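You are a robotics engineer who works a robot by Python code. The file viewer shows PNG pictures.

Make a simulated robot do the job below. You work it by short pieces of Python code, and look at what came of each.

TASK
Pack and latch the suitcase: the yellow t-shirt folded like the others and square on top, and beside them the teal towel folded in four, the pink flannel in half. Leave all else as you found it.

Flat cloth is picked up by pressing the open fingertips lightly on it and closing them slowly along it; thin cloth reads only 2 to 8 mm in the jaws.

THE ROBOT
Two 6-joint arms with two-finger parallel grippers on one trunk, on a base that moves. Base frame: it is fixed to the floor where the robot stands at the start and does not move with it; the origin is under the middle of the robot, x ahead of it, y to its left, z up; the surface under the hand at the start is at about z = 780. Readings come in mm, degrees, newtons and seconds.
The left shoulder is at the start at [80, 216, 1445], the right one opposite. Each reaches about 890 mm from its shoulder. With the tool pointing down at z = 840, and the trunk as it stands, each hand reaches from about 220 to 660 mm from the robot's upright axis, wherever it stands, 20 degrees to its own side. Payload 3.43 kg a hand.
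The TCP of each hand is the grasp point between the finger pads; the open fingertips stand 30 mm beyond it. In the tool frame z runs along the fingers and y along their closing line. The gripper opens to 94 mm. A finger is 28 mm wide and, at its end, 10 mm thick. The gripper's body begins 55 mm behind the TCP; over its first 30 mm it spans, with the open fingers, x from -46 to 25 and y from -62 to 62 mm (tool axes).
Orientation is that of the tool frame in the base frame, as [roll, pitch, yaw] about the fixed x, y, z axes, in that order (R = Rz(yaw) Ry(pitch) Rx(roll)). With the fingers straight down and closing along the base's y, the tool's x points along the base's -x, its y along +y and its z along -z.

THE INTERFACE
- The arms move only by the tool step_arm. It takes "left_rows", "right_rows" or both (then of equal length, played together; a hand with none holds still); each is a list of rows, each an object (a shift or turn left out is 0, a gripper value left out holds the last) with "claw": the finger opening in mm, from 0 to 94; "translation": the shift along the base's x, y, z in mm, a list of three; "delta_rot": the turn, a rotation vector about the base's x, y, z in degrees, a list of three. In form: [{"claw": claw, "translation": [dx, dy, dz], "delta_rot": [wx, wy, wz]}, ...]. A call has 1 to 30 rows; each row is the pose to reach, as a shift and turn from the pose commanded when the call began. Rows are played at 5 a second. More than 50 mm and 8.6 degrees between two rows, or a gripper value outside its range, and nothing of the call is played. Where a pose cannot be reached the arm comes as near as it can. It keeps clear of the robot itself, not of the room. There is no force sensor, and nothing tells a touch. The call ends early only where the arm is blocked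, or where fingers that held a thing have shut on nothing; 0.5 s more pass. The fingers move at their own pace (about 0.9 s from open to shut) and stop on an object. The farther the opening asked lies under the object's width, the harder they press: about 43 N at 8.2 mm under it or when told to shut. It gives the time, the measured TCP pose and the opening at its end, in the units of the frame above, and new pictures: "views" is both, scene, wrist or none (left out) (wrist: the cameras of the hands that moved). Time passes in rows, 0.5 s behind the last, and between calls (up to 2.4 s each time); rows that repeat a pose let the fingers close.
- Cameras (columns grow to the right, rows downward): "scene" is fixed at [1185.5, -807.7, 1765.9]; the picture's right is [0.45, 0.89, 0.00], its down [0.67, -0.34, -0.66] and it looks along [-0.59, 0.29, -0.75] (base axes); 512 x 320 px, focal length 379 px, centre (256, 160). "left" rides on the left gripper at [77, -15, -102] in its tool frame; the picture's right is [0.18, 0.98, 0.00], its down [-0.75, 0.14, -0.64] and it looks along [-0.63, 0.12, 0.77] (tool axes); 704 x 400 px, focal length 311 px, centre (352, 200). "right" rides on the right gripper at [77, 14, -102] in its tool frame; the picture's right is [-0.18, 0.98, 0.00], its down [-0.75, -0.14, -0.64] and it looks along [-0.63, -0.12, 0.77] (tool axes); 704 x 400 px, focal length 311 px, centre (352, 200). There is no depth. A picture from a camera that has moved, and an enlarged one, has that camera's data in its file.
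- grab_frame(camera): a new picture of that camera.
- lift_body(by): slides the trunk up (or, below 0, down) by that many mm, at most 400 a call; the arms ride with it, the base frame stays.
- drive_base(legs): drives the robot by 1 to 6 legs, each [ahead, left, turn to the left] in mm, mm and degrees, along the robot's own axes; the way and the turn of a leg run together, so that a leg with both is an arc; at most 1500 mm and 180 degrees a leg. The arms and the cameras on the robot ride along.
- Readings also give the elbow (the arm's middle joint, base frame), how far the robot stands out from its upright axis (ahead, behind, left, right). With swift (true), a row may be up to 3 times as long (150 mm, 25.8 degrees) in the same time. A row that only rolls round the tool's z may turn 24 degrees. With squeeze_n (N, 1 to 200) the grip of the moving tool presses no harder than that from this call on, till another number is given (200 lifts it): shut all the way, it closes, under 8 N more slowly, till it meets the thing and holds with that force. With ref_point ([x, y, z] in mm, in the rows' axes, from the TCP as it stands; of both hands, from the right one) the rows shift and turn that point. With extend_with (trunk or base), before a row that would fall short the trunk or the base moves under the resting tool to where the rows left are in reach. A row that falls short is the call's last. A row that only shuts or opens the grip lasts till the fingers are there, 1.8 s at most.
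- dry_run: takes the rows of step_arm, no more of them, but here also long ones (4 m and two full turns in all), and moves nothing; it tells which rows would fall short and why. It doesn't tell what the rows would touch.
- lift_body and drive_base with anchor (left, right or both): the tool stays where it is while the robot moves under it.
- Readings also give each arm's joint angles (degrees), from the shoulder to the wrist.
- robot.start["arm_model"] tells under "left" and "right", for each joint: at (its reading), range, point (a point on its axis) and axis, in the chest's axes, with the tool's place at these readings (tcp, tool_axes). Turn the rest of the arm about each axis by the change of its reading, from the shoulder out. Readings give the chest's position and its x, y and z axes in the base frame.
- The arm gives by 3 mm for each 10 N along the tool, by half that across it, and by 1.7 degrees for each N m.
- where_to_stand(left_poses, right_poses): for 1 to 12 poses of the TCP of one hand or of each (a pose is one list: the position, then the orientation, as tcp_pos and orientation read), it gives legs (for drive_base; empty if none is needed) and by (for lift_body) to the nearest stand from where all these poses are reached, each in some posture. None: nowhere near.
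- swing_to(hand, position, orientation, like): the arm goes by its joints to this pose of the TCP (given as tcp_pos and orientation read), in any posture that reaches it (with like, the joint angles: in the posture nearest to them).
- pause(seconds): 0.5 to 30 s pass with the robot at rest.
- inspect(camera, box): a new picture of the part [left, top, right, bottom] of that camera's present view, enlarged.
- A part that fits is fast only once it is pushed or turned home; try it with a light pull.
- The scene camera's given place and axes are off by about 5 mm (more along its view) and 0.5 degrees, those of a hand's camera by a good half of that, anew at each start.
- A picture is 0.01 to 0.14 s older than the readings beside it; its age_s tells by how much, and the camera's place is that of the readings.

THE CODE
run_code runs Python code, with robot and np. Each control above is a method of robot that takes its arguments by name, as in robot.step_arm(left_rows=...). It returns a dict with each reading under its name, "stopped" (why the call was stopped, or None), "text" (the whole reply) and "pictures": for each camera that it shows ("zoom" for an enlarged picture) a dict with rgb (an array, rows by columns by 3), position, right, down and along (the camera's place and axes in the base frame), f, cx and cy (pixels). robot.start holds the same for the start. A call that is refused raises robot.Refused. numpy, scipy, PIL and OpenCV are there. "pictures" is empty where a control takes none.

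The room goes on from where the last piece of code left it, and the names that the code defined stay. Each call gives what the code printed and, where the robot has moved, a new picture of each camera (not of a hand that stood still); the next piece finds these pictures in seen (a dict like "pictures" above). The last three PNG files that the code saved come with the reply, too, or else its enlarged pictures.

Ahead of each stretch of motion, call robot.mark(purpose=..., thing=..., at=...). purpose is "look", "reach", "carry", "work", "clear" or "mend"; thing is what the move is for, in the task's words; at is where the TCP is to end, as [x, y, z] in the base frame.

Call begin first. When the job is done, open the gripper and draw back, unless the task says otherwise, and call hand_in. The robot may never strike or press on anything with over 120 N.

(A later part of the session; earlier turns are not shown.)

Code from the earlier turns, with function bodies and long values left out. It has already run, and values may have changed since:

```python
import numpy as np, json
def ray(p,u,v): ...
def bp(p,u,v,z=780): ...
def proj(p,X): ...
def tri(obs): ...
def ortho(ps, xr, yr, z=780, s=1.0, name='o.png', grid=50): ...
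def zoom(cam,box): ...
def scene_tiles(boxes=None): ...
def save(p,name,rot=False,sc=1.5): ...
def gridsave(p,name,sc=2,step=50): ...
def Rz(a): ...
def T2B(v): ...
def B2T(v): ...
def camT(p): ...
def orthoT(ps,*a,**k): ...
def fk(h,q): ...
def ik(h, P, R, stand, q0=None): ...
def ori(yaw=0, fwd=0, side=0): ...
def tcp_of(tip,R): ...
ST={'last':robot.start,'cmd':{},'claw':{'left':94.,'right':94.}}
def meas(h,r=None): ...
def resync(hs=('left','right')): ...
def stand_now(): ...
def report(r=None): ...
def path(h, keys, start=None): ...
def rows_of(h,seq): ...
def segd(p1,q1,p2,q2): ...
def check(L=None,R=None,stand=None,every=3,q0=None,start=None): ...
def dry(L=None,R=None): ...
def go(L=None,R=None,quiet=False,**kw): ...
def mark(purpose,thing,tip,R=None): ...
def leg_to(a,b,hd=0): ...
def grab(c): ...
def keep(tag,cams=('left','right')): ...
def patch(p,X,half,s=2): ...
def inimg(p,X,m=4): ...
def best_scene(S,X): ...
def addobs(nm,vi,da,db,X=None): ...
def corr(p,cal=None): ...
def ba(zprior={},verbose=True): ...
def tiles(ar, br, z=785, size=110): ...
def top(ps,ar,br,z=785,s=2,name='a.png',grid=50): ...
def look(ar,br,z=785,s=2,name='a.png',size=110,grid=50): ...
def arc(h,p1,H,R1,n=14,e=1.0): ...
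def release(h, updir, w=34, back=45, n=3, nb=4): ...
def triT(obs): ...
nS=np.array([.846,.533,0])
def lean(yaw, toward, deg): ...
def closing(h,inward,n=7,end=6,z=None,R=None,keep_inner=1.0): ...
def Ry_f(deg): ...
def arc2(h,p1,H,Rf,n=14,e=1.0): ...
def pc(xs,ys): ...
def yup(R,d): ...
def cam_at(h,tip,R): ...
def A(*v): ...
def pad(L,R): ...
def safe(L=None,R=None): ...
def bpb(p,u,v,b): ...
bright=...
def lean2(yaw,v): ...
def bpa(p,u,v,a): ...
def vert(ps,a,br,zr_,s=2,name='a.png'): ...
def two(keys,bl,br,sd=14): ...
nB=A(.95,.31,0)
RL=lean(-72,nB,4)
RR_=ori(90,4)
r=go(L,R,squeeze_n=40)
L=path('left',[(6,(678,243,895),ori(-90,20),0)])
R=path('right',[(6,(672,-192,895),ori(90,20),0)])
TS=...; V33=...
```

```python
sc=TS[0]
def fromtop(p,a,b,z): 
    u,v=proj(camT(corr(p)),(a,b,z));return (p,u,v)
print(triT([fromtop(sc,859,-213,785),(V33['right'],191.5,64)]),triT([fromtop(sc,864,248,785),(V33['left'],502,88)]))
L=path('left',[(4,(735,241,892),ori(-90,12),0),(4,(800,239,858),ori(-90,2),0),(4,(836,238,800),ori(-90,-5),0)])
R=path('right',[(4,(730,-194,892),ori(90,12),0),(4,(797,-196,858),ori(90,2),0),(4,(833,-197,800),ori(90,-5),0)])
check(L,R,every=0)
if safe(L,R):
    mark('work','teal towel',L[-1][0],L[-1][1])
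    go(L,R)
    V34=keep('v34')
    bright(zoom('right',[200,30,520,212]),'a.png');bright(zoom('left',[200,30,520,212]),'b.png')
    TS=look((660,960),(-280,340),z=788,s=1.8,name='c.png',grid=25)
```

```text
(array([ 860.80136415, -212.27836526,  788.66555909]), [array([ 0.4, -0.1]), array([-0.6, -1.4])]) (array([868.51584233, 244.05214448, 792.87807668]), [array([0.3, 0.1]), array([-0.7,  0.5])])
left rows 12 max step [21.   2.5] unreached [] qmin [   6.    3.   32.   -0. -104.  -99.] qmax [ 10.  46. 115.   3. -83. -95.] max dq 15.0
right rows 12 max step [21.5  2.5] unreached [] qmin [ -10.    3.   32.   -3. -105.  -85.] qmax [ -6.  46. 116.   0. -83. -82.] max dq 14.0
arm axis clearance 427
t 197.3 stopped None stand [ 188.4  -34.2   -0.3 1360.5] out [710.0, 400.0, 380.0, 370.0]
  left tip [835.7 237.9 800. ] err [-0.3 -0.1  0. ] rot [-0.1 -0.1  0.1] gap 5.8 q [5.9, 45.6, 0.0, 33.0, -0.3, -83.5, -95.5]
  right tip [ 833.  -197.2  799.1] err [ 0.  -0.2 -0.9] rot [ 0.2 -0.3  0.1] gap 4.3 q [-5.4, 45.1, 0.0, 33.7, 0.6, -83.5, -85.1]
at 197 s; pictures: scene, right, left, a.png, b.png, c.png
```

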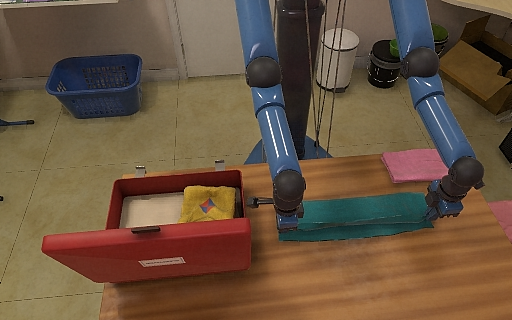

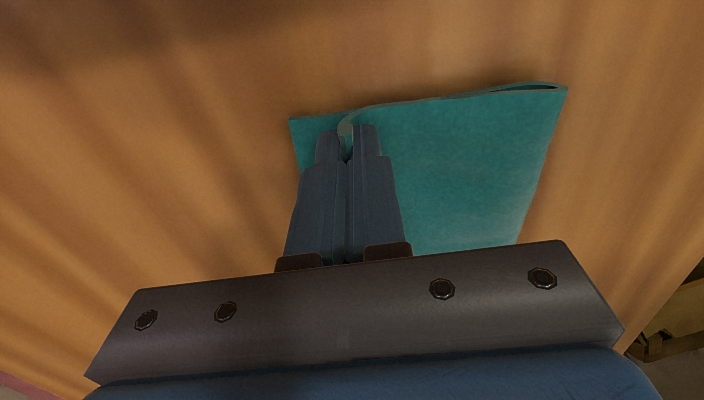

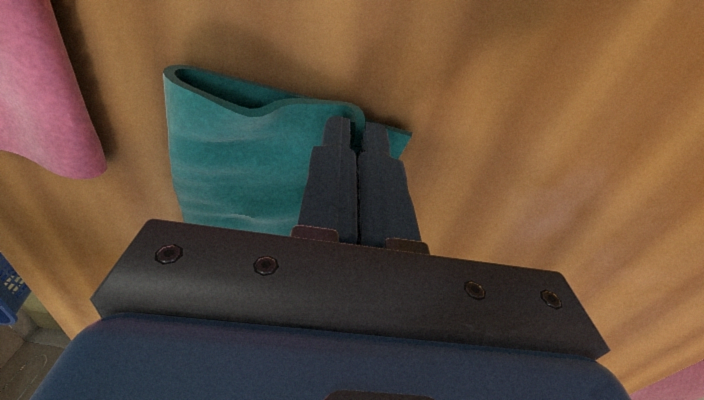

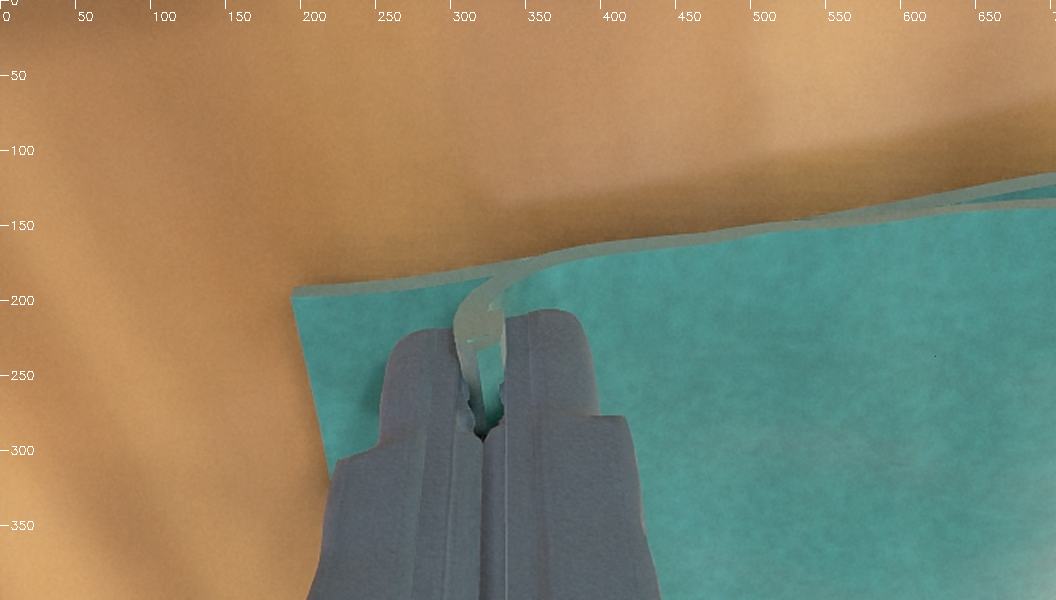

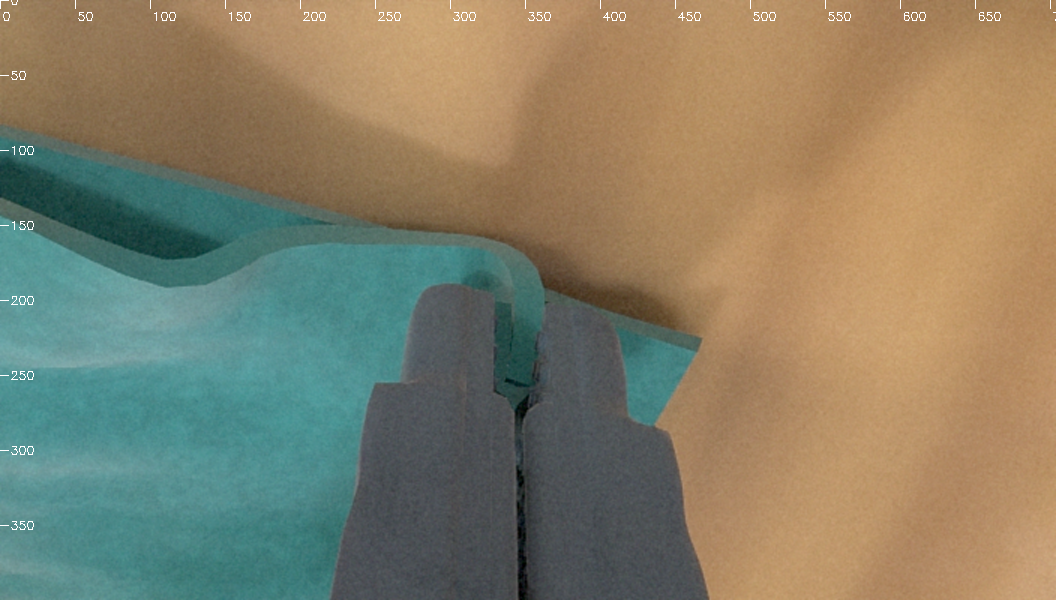

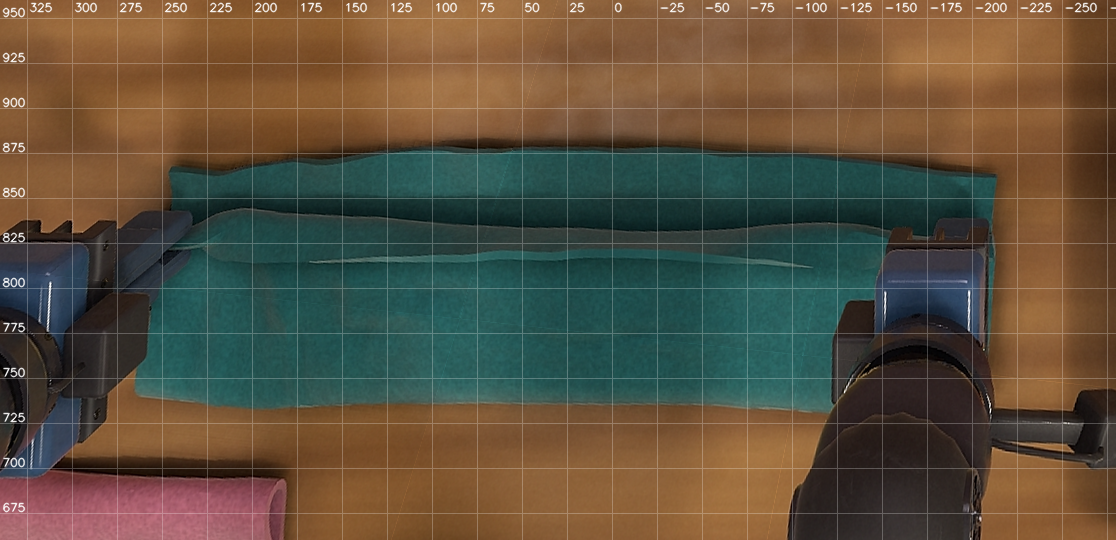

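```python
pL,RLe=ST['cmd']['left'];pR,RRe=ST['cmd']['right'];pL=pL+[1,0,-2];pR=pR+[1,0,-2]
def relN(h,p,R0,yaw):
    return path(h,[(1,p,R0,14),(3,p+[19,0,1],ori(yaw,1),44),(3,p+[50,0,1],ori(yaw,9),46),(4,p+[52,0,60],ori(yaw,9),46)],start=(p,R0,5))
L=relN('left',pL,RLe,-90);R=relN('right',pR,RRe,90)
check(L,R,every=0)
if safe(L,R):
    mark('clear','teal towel',L[-1][0],L[-1][1])
    go(L,R)
    V35=keep('v35')
    TS=look((660,960),(-280,340),z=788,s=1.8,name='c.png',grid=25)
```

```text
left rows 11 max step [22.3  2.7] unreached [] qmin [  6.  41.  30.  -0. -84. -96.] qmax [  6.  47.  51.   1. -70. -95.] max dq 5.0
right rows 11 max step [22.3  2.7] unreached [] qmin [ -6.  41.  31.  -1. -84. -85.] qmax [ -6.  46.  52.   0. -71. -85.] max dq 5.0
arm axis clearance 431
t 199.9 stopped None stand [ 188.2  -34.3   -0.3 1360.4] out [730.0, 400.0, 380.0, 370.0]
  left tip [887.8 238.  857.3] err [-1.2  0.  -0.7] rot [ 0.  -0.   0.1] gap 46.4 q [5.9, 40.9, 0.0, 51.9, 0.8, -83.9, -95.5]
  right tip [ 884.9 -197.5  857.2] err [-1.1 -0.5 -0.8] rot [ 0.  -0.1  0.1] gap 46.8 q [-5.5, 40.6, 0.0, 52.4, -0.8, -84.0, -84.9]
at 200 s; pictures: scene, right, left, c.png
```

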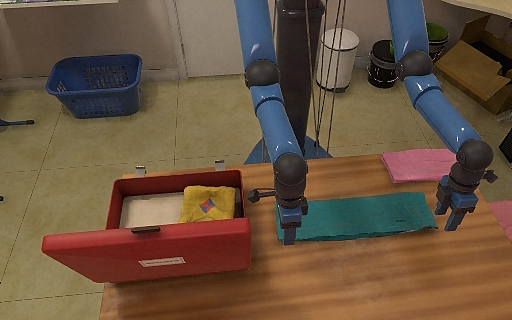

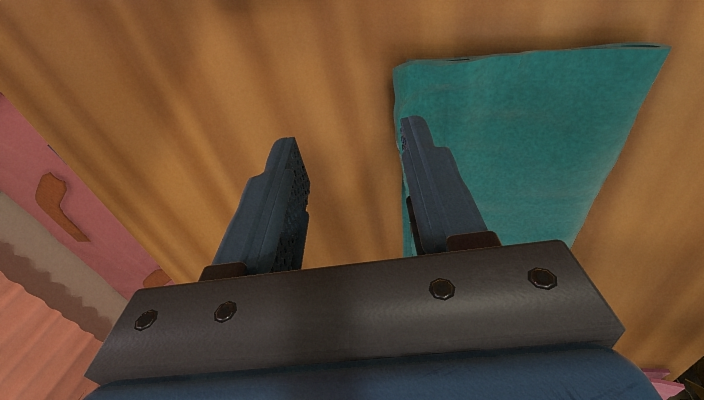

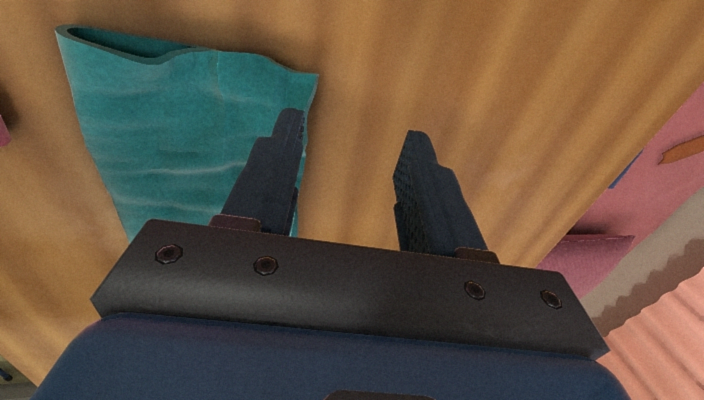

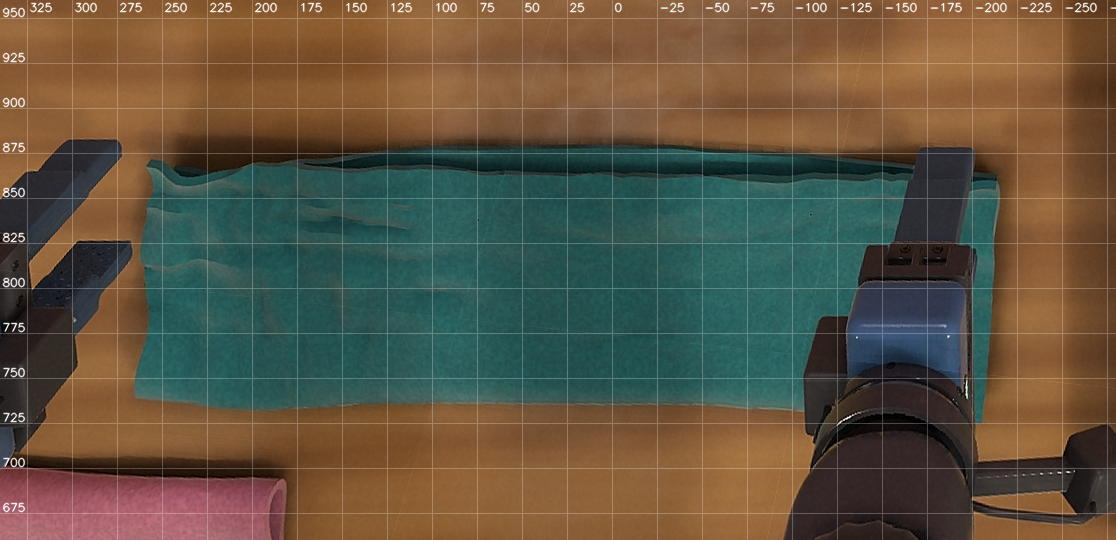

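```python
RL=ori(0,0,-6)
L=path('left',[(11,(816,238,830),RL,52)])
R=path('right',[(11,(790,-300,975),ori(90,14),94)])
check(L,R,every=0)
if safe(L,R):
    mark('reach','teal towel',(816,238,783))
    go(L,R)
    V36=keep('v36')
    a=top([V36['left']],(720,900),(160,300),z=790,s=3.2,name='b.png',grid=25)
```

```text
left rows 11 max step [7.  8.3] unreached [] qmin [  6.  34.  52.   1. -94. -87.] qmax [  9.  41.  59.   6. -85.  -8.] max dq 8.0
right rows 11 max step [16.7  0.5] unreached [] qmin [  -5.   25.   58.   -1. -111.  -95.] qmax [  6.  38. 100.   2. -87. -86.] max dq 6.0
arm axis clearance 435
t 202.6 stopped None stand [ 188.6  -34.1   -0.3 1360.5] out [670.0, 400.0, 350.0, 370.0]
  left tip [815.6 238.  829.1] err [-0.4 -0.  -0.9] rot [-0.1 -0.  -0. ] gap 50.8 q [8.9, 33.8, 0.0, 59.7, 6.1, -94.4, -8.2]
  right tip [ 789.4 -300.5  974.1] err [-0.6 -0.5 -0.9] rot [-0.2  0.2  0.1] gap 93.6 q [5.7, 25.3, 0.0, 100.1, 1.4, -111.7, -95.6]
at 203 s; pictures: scene, right, left, b.png
```

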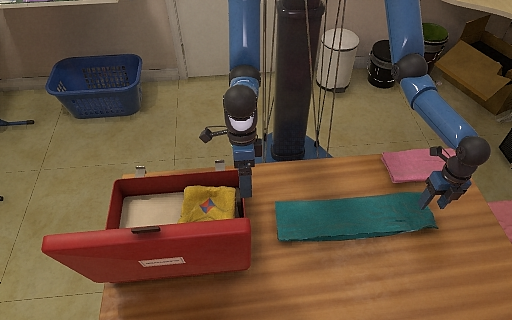

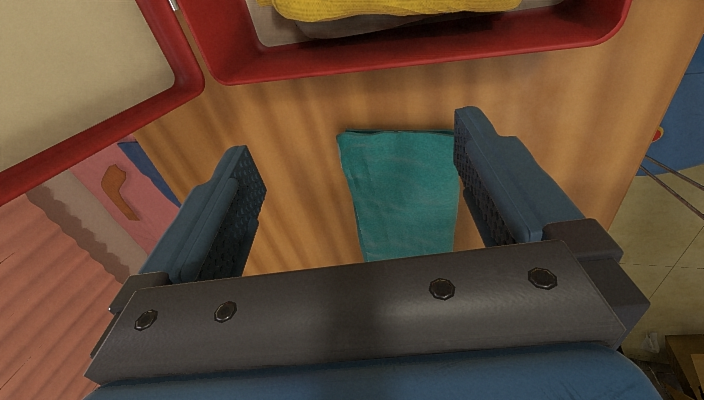

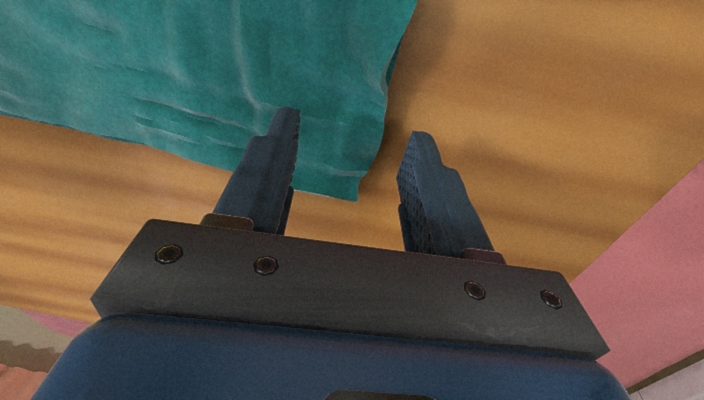

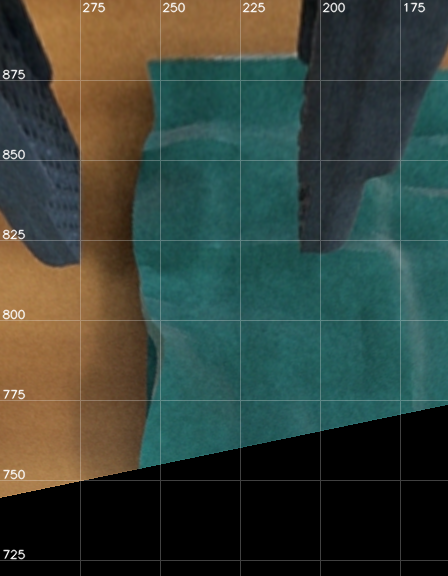

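```python
L=path('left',[(3,(816,237,792),RL,52),(2,(816,237,782.5),RL,52)])
go(L)
mark('work','teal towel',(812,-175,810))
L=closing('left',(0,-1,0),n=7,end=9,z=781.5)
r=go(L,squeeze_n=40)
bright(zoom('left',[220,30,520,200]),'a.png')
if r['left_finger_gap']>4:
    L=path('left',[(3,(816,205,820),ori(0,0,-3),0),(6,(815,120,905),ori(0,2,8),0)])
    check(L,every=0)
    if safe(L):
        go(L)
        bright(zoom('scene',[260,150,470,281]),'b.png',sc=2)
```

```text
t 203.9 stopped None stand [ 187.7  -34.6   -0.3 1360.6] out [670.0, 400.0, 350.0, 370.0]
  left tip [815.6 236.7 784. ] err [-0.4 -0.3  1.5] rot [-0.3 -0.1 -0. ] gap 50.8 q [8.8, 35.4, 0.0, 48.7, 6.2, -85.0, -9.1]
  right tip [ 789.  -300.4  974.4] err [-1.  -0.4 -0.6] rot [-0.2  0.2  0.1] gap 93.6 q [5.7, 25.3, 0.0, 100.0, 1.4, -111.6, -95.5]
t 206.6 stopped None stand [ 187.3  -34.4   -0.3 1360.5] out [670.0, 400.0, 340.0, 370.0]
  left tip [816.9 216.4 785.5] err [0.9 0.9 4. ] rot [-0.1 -0.1 -0.2] gap 10.4 q [6.6, 35.0, 0.0, 49.7, 6.0, -85.3, -7.0]
  right tip [ 788.6 -300.4  974.5] err [-1.4 -0.4 -0.5] rot [-0.2  0.2  0.1] gap 93.6 q [5.7, 25.3, 0.0, 100.0, 1.4, -111.7, -95.5]
left rows 9 max step [25.9  1.9] unreached [] qmin [ -10.   32.   52.   -9. -106.   -6.] qmax [  6.  34.  73.   5. -87.   7.] max dq 3.0
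t 208.9 stopped None stand [ 188.7  -33.9   -0.3 1360.5] out [670.0, 400.0, 340.0, 370.0]
  left tip [814.8 119.8 904.3] err [-0.2 -0.2 -0.7] rot [-0.3  0.2  0. ] gap 6.1 q [-9.4, 33.6, 0.0, 73.6, -8.2, -106.6, 7.4]
  right tip [ 789.4 -299.9  974.4] err [-0.6  0.1 -0.6] rot [-0.2  0.3  0.1] gap 93.6 q [5.7, 25.3, 0.0, 100.1, 1.4, -111.8, -95.5]
at 209 s; pictures: scene, left, a.png, b.png
```

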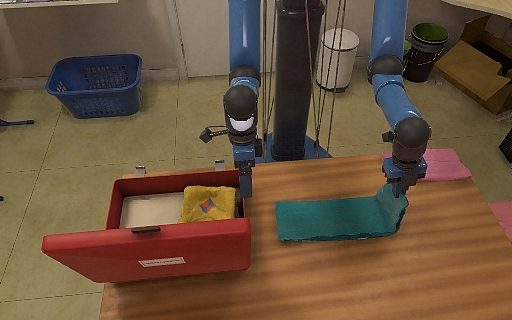

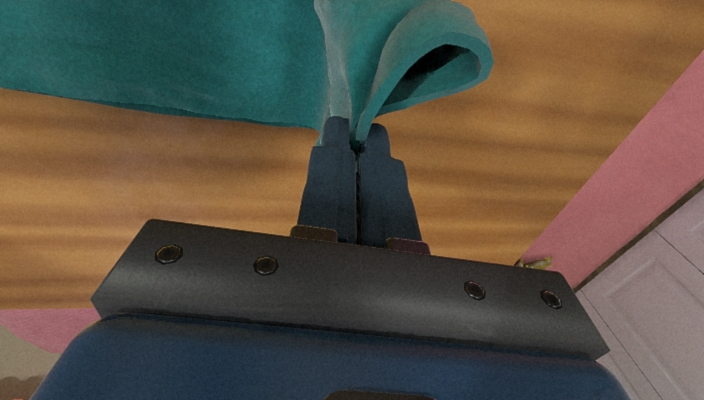

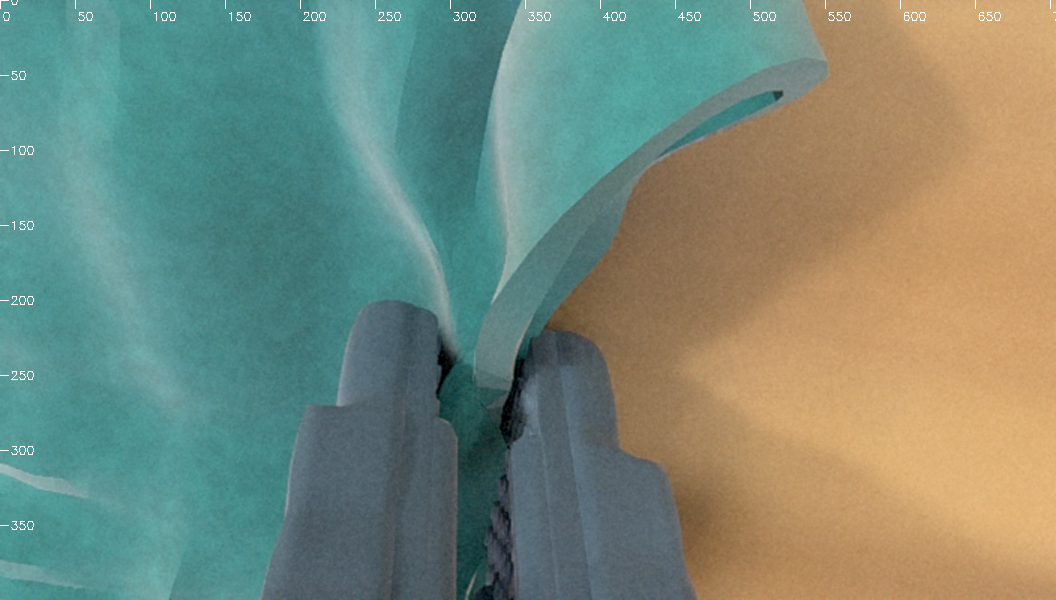

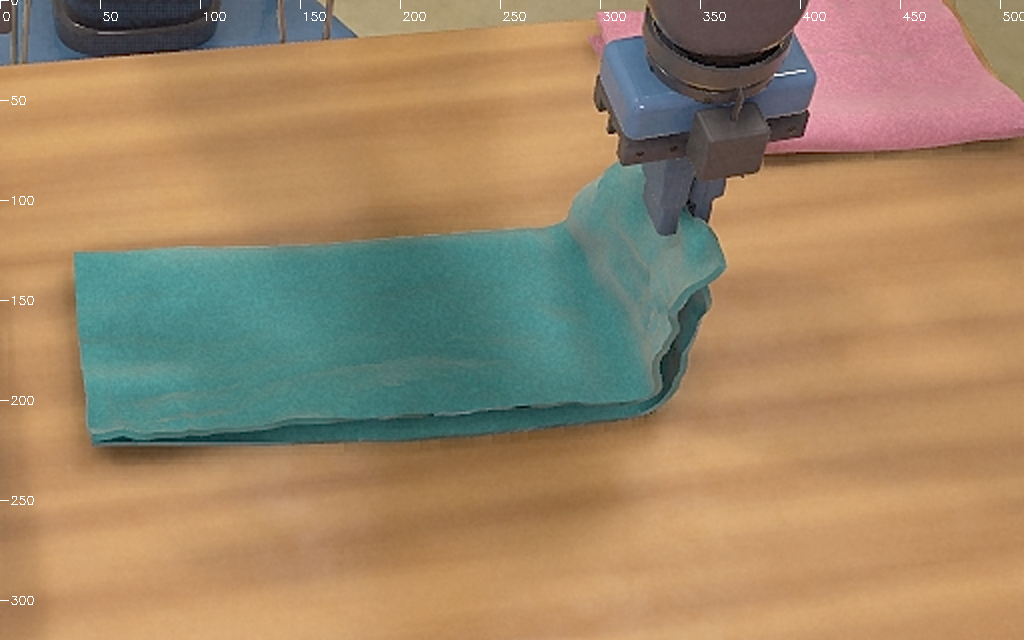

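```python
mark('work','teal towel',(810,-175,810))
r=robot.drive_base(legs=[leg_to(188,-282)]);ST['last']=r;resync();report()
V37=keep('v37')
TS=look((700,920),(-260,100),z=788,s=2.4,name='c.png',grid=25)
```

```text
t 211.6 stopped None stand [ 189.8 -283.4   -0.2 1360.5] out [670.0, 400.0, 370.0, 370.0]
  left tip [ 816.  -128.1  904.7] err [0. 0. 0.] rot [0. 0. 0.] gap 6.1 q [-9.6, 33.6, 0.0, 73.5, -8.5, -106.5, 7.4]
  right tip [ 791.1 -548.   974.2] err [0. 0. 0.] rot [0. 0. 0.] gap 93.6 q [5.7, 25.3, 0.0, 100.1, 1.4, -111.7, -95.5]
at 212 s; pictures: scene, right, left, c.png
```

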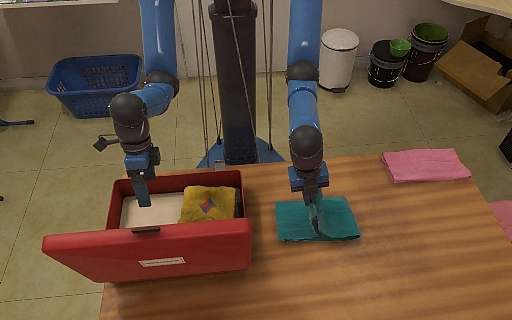

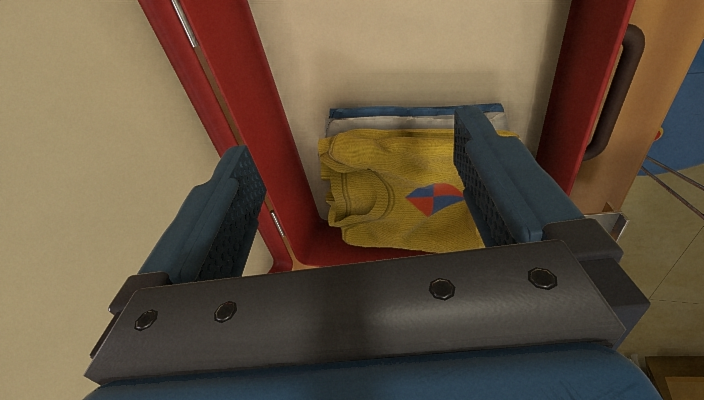

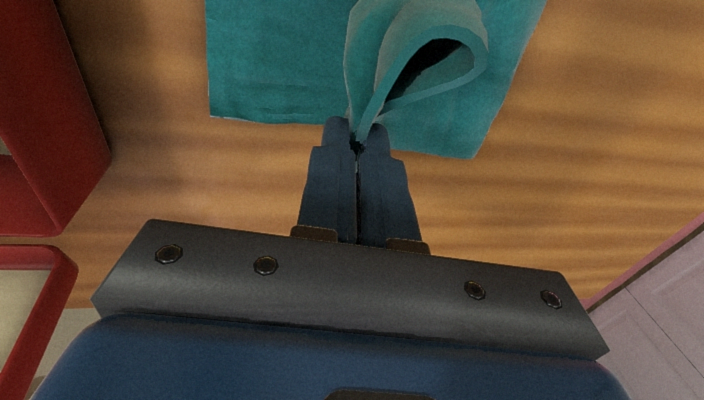

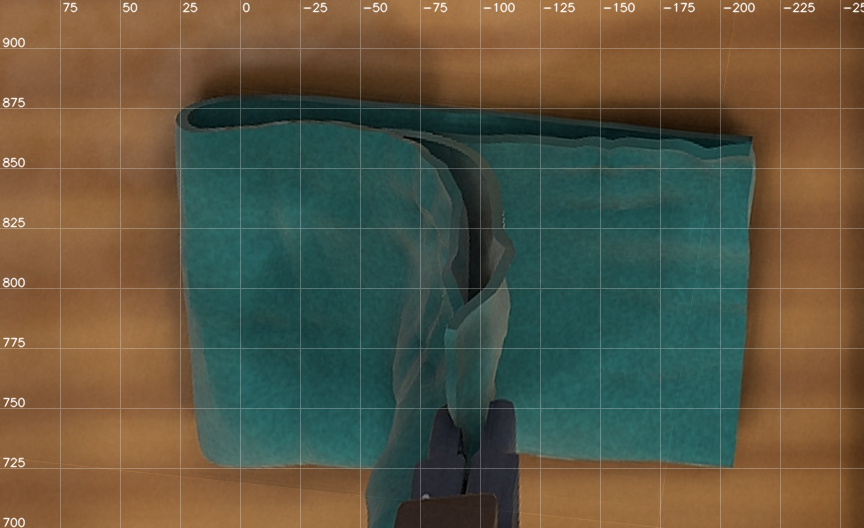

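```python
L=path('left',[(3,(810,-157,865),ori(-1,1,22),0),(4,(806,-173,808),ori(-2,0,38),0)])
check(L,every=0)
if safe(L):
    go(L)
    V38=keep('v38')
    bright(zoom('left',[170,0,590,238]),'a.png')
    TS=look((700,920),(-260,100),z=790,s=2.4,name='c.png',grid=25)
```

```text
left rows 7 max step [19.5  4.7] unreached [(6, np.float64(8.4))] qmin [ -25.   34.   13.  -34. -105.    9.] qmax [-13.  52.  70. -13. -82.  32.] max dq 15.0
DRY: left hand would fall short: row 7 (row 7: the arm is stretched; short by 10.0 mm and 2.0 degrees; the last pose is in reach with the trunk moved by -150.0 mm; with extend_with the robot looks for a place from which the rows are in reach)
at 212 s; pictures: scene
```

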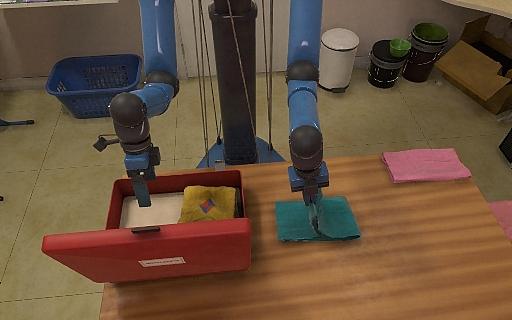

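```python
L=path('left',[(3,(810,-157,865),ori(-1,2,20),0),(4,(806,-173,809),ori(-2,4,31),0)])
check(L,every=0)
if safe(L):
    go(L)
    V38=keep('v38')
    bright(zoom('left',[170,0,590,238]),'a.png')
    TS=look((700,920),(-260,100),z=790,s=2.4,name='c.png',grid=25)
```

```text
left rows 7 max step [19.2  4. ] unreached [] qmin [ -23.   34.   38.  -30. -105.    9.] qmax [-12.  40.  70. -13. -88.  25.] max dq 8.0
t 213.7 stopped None stand [ 190.  -282.1   -0.2 1360.5] out [660.0, 400.0, 370.0, 370.0]
  left tip [ 806.1 -172.   808.9] err [ 0.1  1.  -0.1] rot [-0.3 -0.   0.1] gap 5.4 q [-23.2, 40.0, 0.0, 39.2, -29.6, -88.7, 24.7]
  right tip [ 791.2 -546.7  974.3] err [0.2 1.3 0.1] rot [-0.  -0.   0.1] gap 93.6 q [5.7, 25.3, 0.0, 100.1, 1.4, -111.7, -95.5]
at 214 s; pictures: scene, left, a.png, c.png
```

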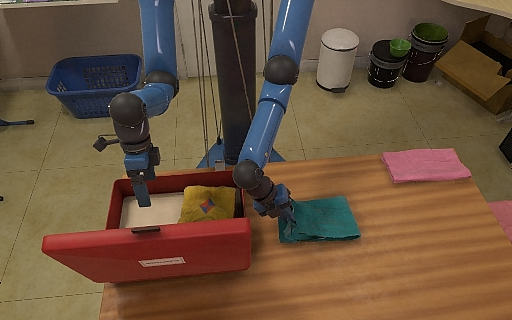

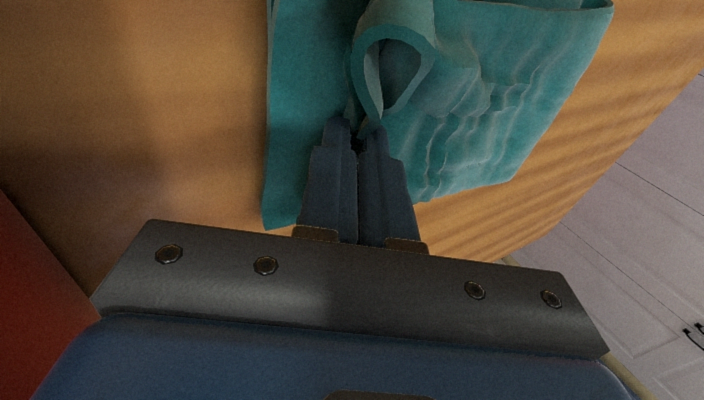

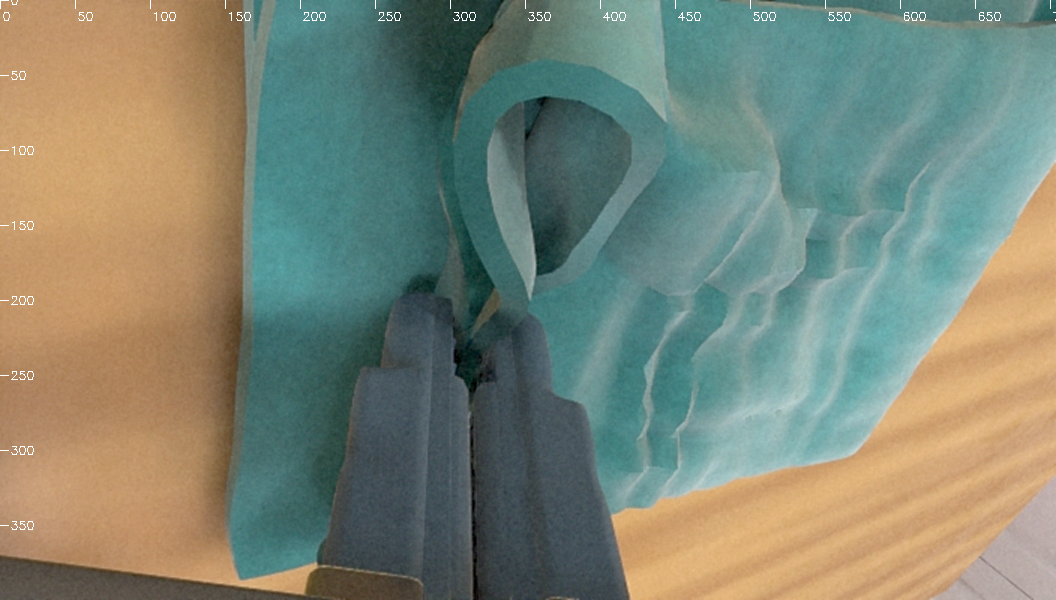

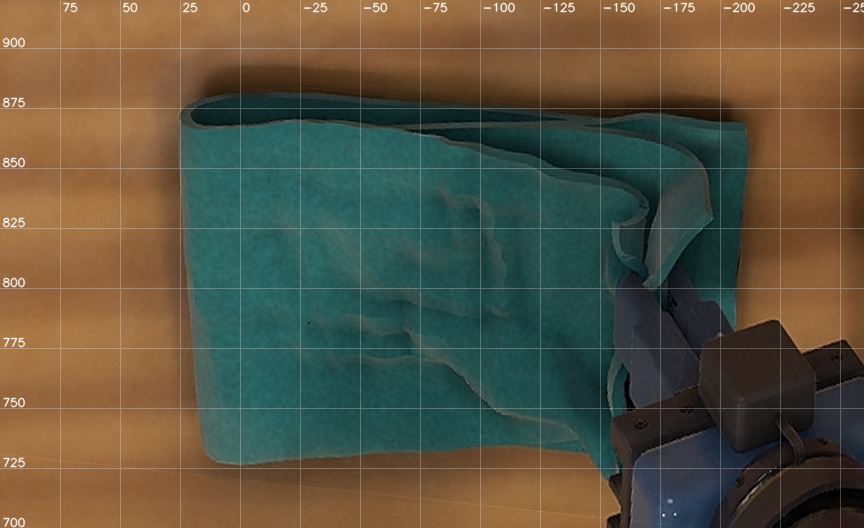

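```python
p,R0=ST['cmd']['left']
L=path('left',[(1,p,R0,15),(3,p+[0,-18,6],ori(-2,4,24),46),(4,p+[2,-56,1],ori(-2,4,8),46),(3,p+[2,-58,55],ori(-2,4,6),50),(7,(803,-5,860),ori(0,0,-6),60)],start=(p,R0,5))
check(L,every=0)
if safe(L):
    mark('clear','teal towel',L[-1][0],L[-1][1])
    go(L)
    V39=keep('v39')
    TS=look((700,920),(-260,100),z=795,s=2.4,name='c.png',grid=25)
```

```text
left rows 18 max step [54.1  4. ] unreached [] qmin [ -23.   30.   38.  -30. -102.   -8.] qmax [  9.  40.  72.   6. -88.  25.] max dq 6.0
Traceback (most recent call last):
  File "code90", line 7, in <module>
    go(L)
    ~~^^^
  File "code9", line 95, in go
    r=robot.step_arm(**k);ST['last']=r
Refused: row 18 steps farther than a row can; nothing moved
at 214 s; pictures: scene
```

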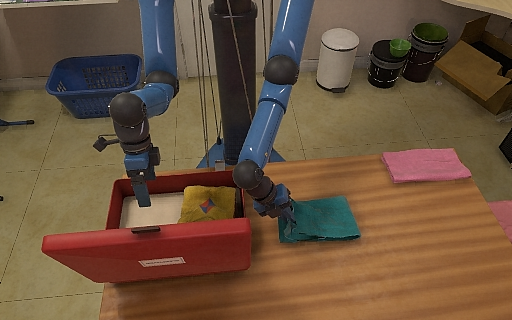

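```python
L=path('left',[(1,p,R0,15),(3,p+[0,-18,6],ori(-2,4,24),46),(4,p+[2,-56,1],ori(-2,4,8),46),(3,p+[2,-58,55],ori(-2,4,6),50),(3,(805,-160,872),ori(0,2,2),54)],start=(p,R0,5))
check(L,every=0)
if safe(L):
    mark('clear','teal towel',L[-1][0],L[-1][1])
    go(L)
    V39=keep('v39')
    TS=look((700,920),(-260,100),z=795,s=2.4,name='c.png',grid=25)
    bright(zoom('left',[130,0,550,238]),'a.png')
```

```text
left rows 14 max step [35.1  4. ] unreached [] qmin [ -23.   31.   38.  -30. -102.   10.] qmax [-11.  40.  72.  -2. -88.  25.] max dq 5.0
t 222.3 stopped None stand [ 190.1 -281.9   -0.2 1360.5] out [660.0, 400.0, 370.0, 370.0]
  left tip [ 804.9 -159.1  871.5] err [-0.1  0.9 -0.5] rot [-0.2 -0.1 -0.2] gap 52.6 q [-10.5, 30.8, 0.0, 72.7, -2.2, -101.7, 10.1]
  right tip [ 791.3 -546.5  974.4] err [0.2 1.5 0.2] rot [-0.  -0.   0.1] gap 93.6 q [5.7, 25.3, 0.0, 100.1, 1.4, -111.7, -95.5]
at 222 s; pictures: scene, left, c.png, a.png
```

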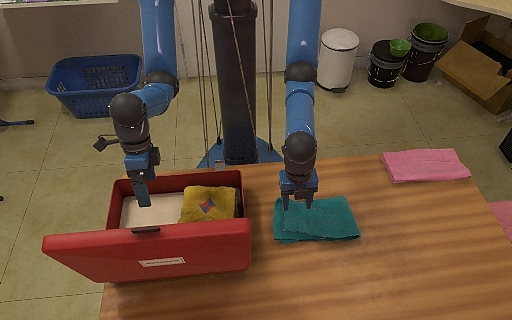

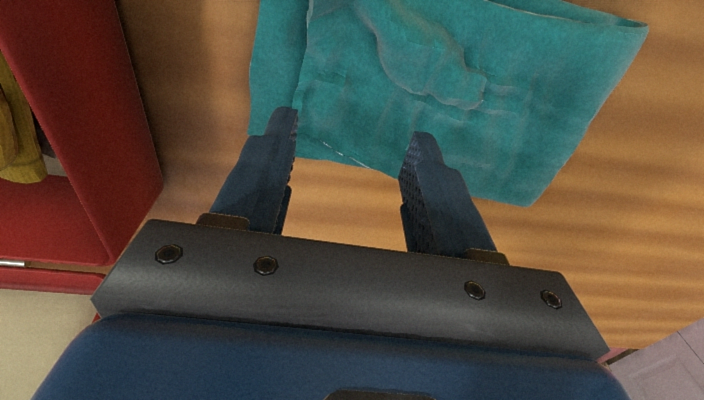

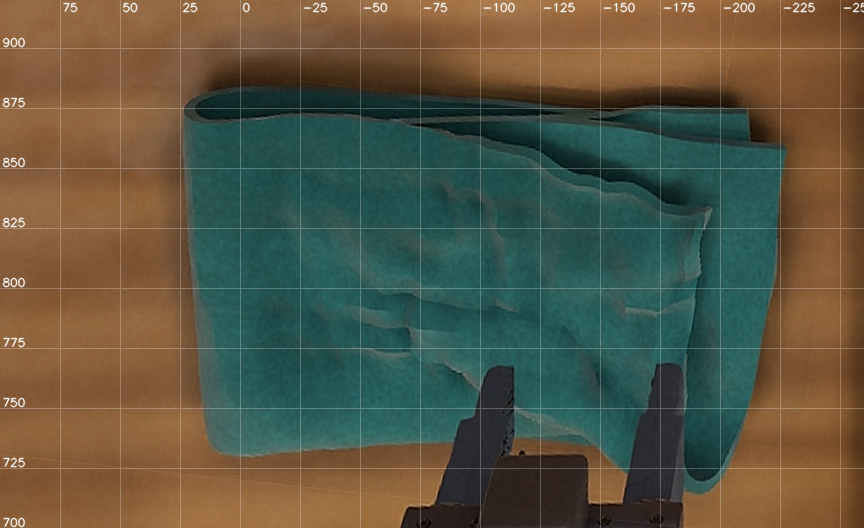

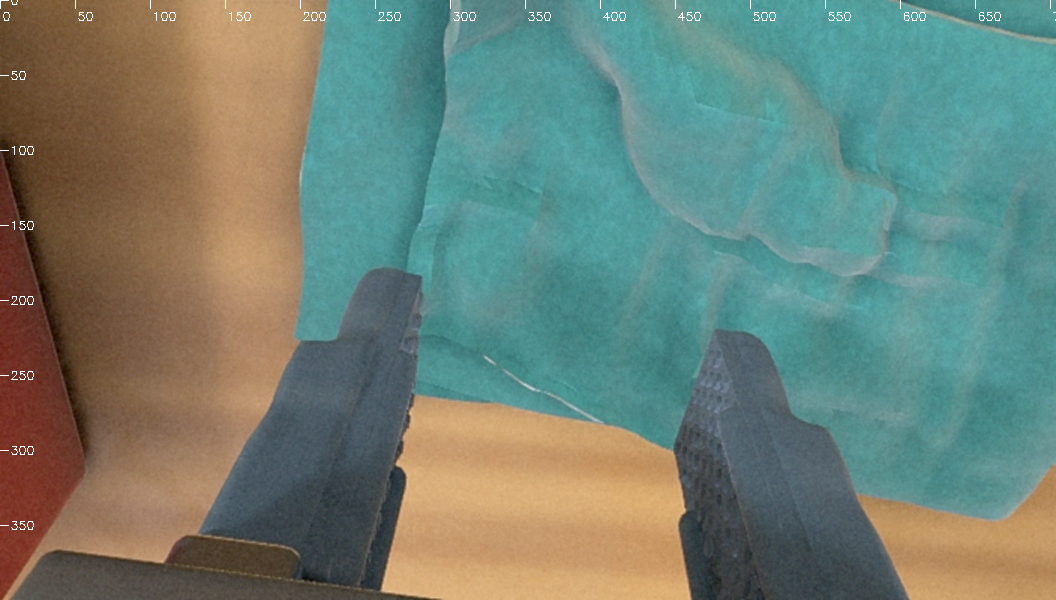

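```python
c=cam_at('left',(503.4,19,796.1),Ry_f(20)@lean(-57.8,nS,2.5))
for zz in (0,300): print(zz,[np.round(bp(c,u,v,zz)[:2]) for u,v in [(10,278),(95,280),(122,217),(0,300),(65,315)]])
RL=ori(0,0,-7)
L=path('left',[(6,(803,0,850),RL,60),(3,(803,0,795),RL,60),(2,(803,0,784),RL,60)])
check(L,every=0)
if safe(L):
    mark('reach','teal towel',(803,0,784))
    go(L)
    bright(zoom('left',[200,20,520,202]),'a.png')
```

```text
0 [array([  439., -1723.]), array([  725., -1696.]), array([  674., -1153.]), array([  436., -1944.]), array([  700., -2117.])]
300 [array([  427., -1127.]), array([  618., -1108.]), array([ 585., -746.]), array([  426., -1274.]), array([  602., -1389.])]
left rows 11 max step [43.5  1.5] unreached [] qmin [  -6.   30.   54.   -1. -103.  -11.] qmax [ 10.  33.  74.   7. -87.   6.] max dq 5.0
t 225.0 stopped None stand [ 188.5 -282.6   -0.2 1360.6] out [660.0, 400.0, 370.0, 370.0]
  left tip [803.6   0.3 787.7] err [0.6 0.3 3.7] rot [-0.4 -0.2 -0.2] gap 60.5 q [10.6, 32.8, 0.0, 53.7, 7.3, -87.9, -11.0]
  right tip [ 790.3 -546.9  974.8] err [-0.8  1.1  0.6] rot [ 0.  -0.1  0.1] gap 93.6 q [5.7, 25.3, 0.0, 100.1, 1.4, -111.7, -95.5]
at 225 s; pictures: scene, left, a.png
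```

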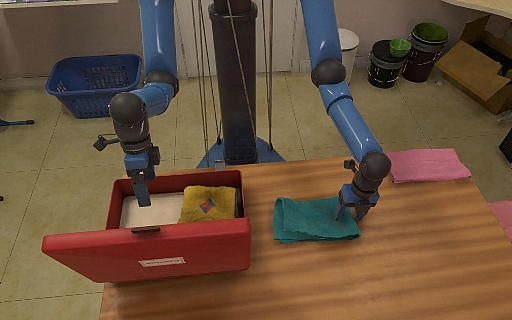

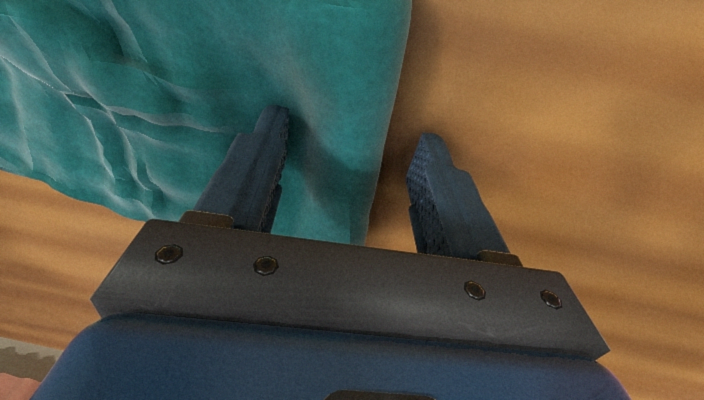

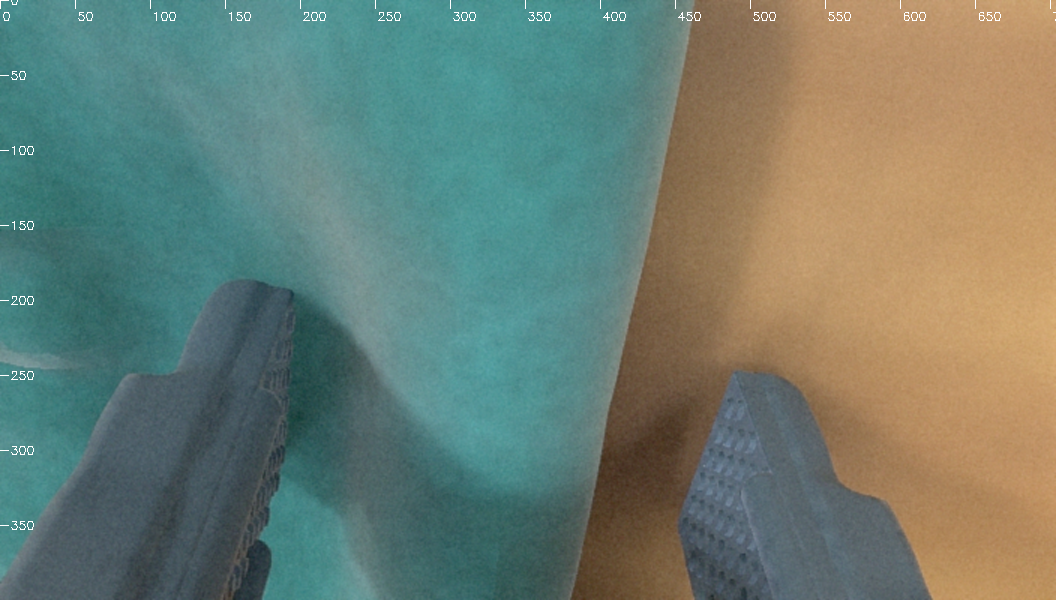

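```python
mark('carry','teal towel',(725,-587,808))
L=closing('left',(0,-1,0),n=7,end=12,z=785)
r=go(L,squeeze_n=40)
if r['left_finger_gap']>6:
    L=path('left',[(4,(803,-35,845),ori(0,0,-10),0),(5,(803,-70,940),ori(5,2,-14),0),(6,(810,-110,1040),ori(45,16,-14),0),(7,(830,-200,1100),ori(90,32,0),0)])
    check(L,every=0)
    if safe(L):
        go(L)
        bright(zoom('scene',[200,80,376,250]),'a.png',sc=2)
```

```text
t 227.5 stopped None stand [ 188.2 -282.4   -0.2 1360.5] out [660.0, 400.0, 370.0, 370.0]
  left tip [804.3 -21.9 790.5] err [1.3 2.1 5.5] rot [ 0.1 -0.2  0.2] gap 9.0 q [8.0, 31.9, 0.0, 55.8, 6.8, -88.5, -7.8]
  right tip [ 790.  -546.8  975.1] err [-1.   1.2  0.9] rot [ 0.  -0.1  0.1] gap 93.6 q [5.7, 25.3, 0.0, 100.1, 1.4, -111.7, -95.5]
left rows 22 max step [21.1  6.8] unreached [(11, np.float64(1.5)), (12, np.float64(3.3)), (13, np.float64(4.1)), (14, np.float64(3.7)), (15, np.float64(1.0))] qmin [ -17.   31.   58.   -9. -115.   -8.] qmax [  8.  33. 110.  18. -90. 101.] max dq 8.0
DRY: left hand would fall short: row 13, 14, 15 (row 13: joint 5 at its end (1 is at the shoulder); short by 11.0 mm and 3.0 degrees; another posture of the arm reaches the last pose; with extend_with the robot looks for a place from which the rows are in reach)
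at 228 s; pictures: scene, left
```

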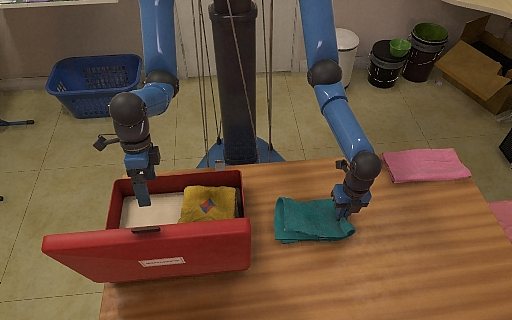

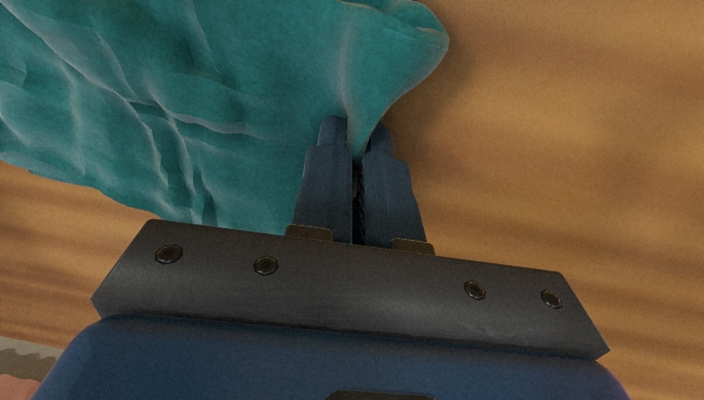

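```python
L=path('left',[(4,(803,-35,845),ori(0,0,-10),0),(5,(808,-70,940),ori(10,5,-14),0),(6,(825,-110,1035),ori(52,23,-14),0),(7,(840,-200,1100),ori(90,35,0),0)])
check(L,every=0)
if safe(L):
    go(L)
    bright(zoom('scene',[200,80,376,250]),'a.png',sc=2)
```

```text
left rows 22 max step [21.2  7.2] unreached [] qmin [ -17.   28.   58.  -10. -111.   -8.] qmax [  8.  32. 109.  18. -90. 101.] max dq 8.0
t 232.5 stopped None stand [ 190.2 -281.9   -0.2 1360.5] out [660.0, 400.0, 370.0, 370.0]
  left tip [ 840.1 -200.4 1099.8] err [ 0.1 -0.4 -0.2] rot [-0.3 -0.1  0.1] gap 8.3 q [-16.8, 31.8, 0.0, 108.4, -9.9, -106.1, 101.5]
  right tip [ 791.4 -546.7  974.3] err [0.4 1.3 0.1] rot [-0.  -0.   0.1] gap 93.6 q [5.7, 25.3, 0.0, 100.1, 1.4, -111.7, -95.5]
at 233 s; pictures: scene, left, a.png
```

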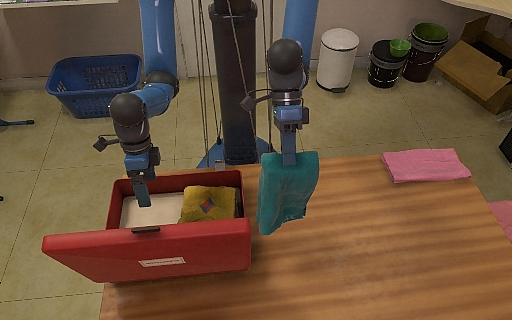

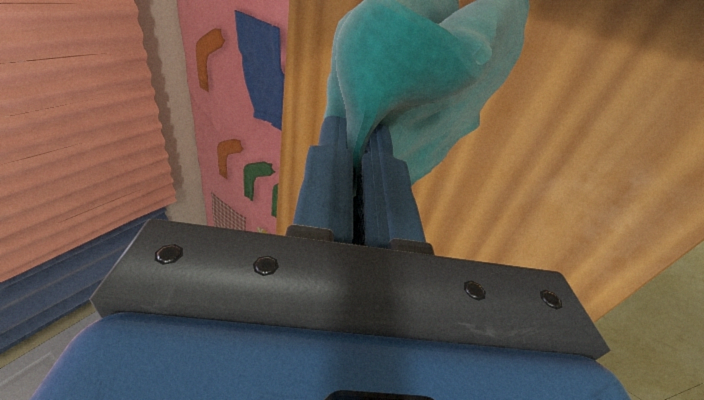

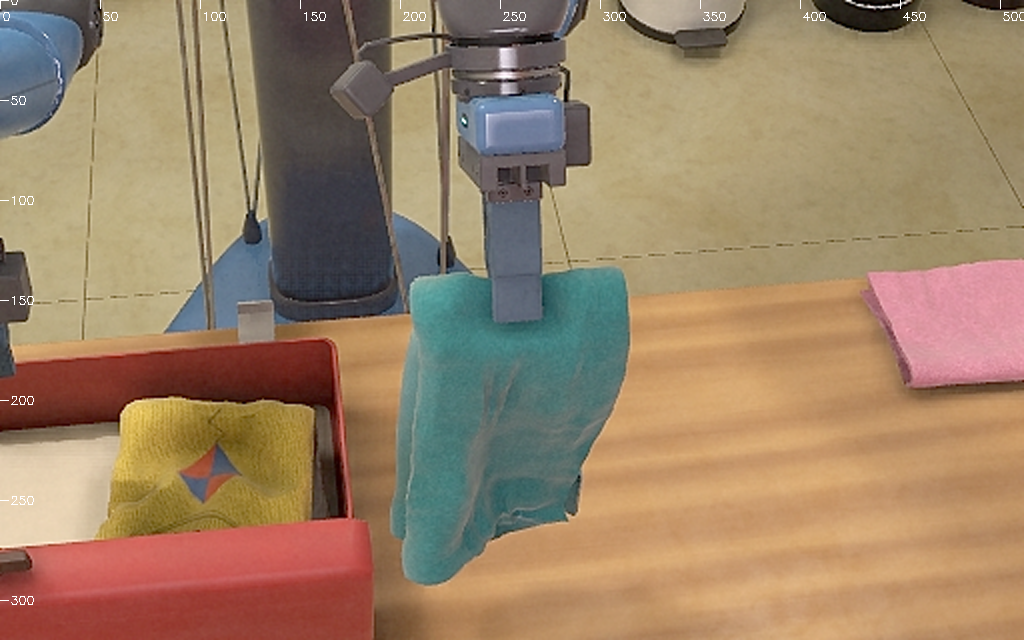

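```python
r=robot.drive_base(legs=[leg_to(190,-530)]);ST['last']=r;resync();report()
L=path('left',[(5,(850,-587,1085),ori(90,40,0),0),(4,(875,-587,1015),ori(90,45,0),0)])
R=path('right',[(9,(830,-815,985),ori(90,12,8),94)])
check(L,R,every=0)
if safe(L,R):
    go(L,R)
    V40=keep('v40')
    zr=zoom('right',[160,60,560,288]);zr['cam']='right';bright(zr,'a.png')
```

```text
t 236.3 stopped None stand [ 190.7 -535.3   -0.2 1360.5] out [660.0, 400.0, 340.0, 370.0]
  left tip [ 840.6 -453.5 1099.8] err [0. 0. 0.] rot [0. 0. 0.] gap 8.3 q [-16.8, 31.8, 0.0, 108.4, -9.9, -106.1, 101.4]
  right tip [ 791.8 -800.   974.1] err [0. 0. 0.] rot [0. 0. 0.] gap 93.6 q [5.7, 25.3, 0.0, 100.1, 1.4, -111.7, -95.5]
left rows 9 max step [40.5  1.3] unreached [] qmin [ -32.   30.   88.  -22. -104.  105.] qmax [-22.  35. 106. -13. -78. 118.] max dq 5.0
right rows 9 max step [5.  0.9] unreached [] qmin [   6.   26.   88.    2. -112.  -96.] qmax [  10.   33.   99.   11. -111.  -96.] max dq 1.0
arm axis clearance 234
t 238.8 stopped None stand [ 190.6 -534.1   -0.2 1360.5] out [700.0, 400.0, 340.0, 400.0]
  left tip [ 874.7 -585.7 1014.7] err [-0.3  1.3 -0.3] rot [-0.2  0.1  0.1] gap 8.3 q [-31.2, 30.2, 0.0, 87.6, -22.0, -78.3, 118.3]
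  right tip [ 829.8 -814.   985.3] err [-0.2  1.   0.3] rot [-0.1 -0.2 -0.2] gap 93.6 q [10.4, 33.2, 0.0, 88.4, 10.6, -110.6, -95.8]
at 239 s; pictures: scene, right, left, a.png
```

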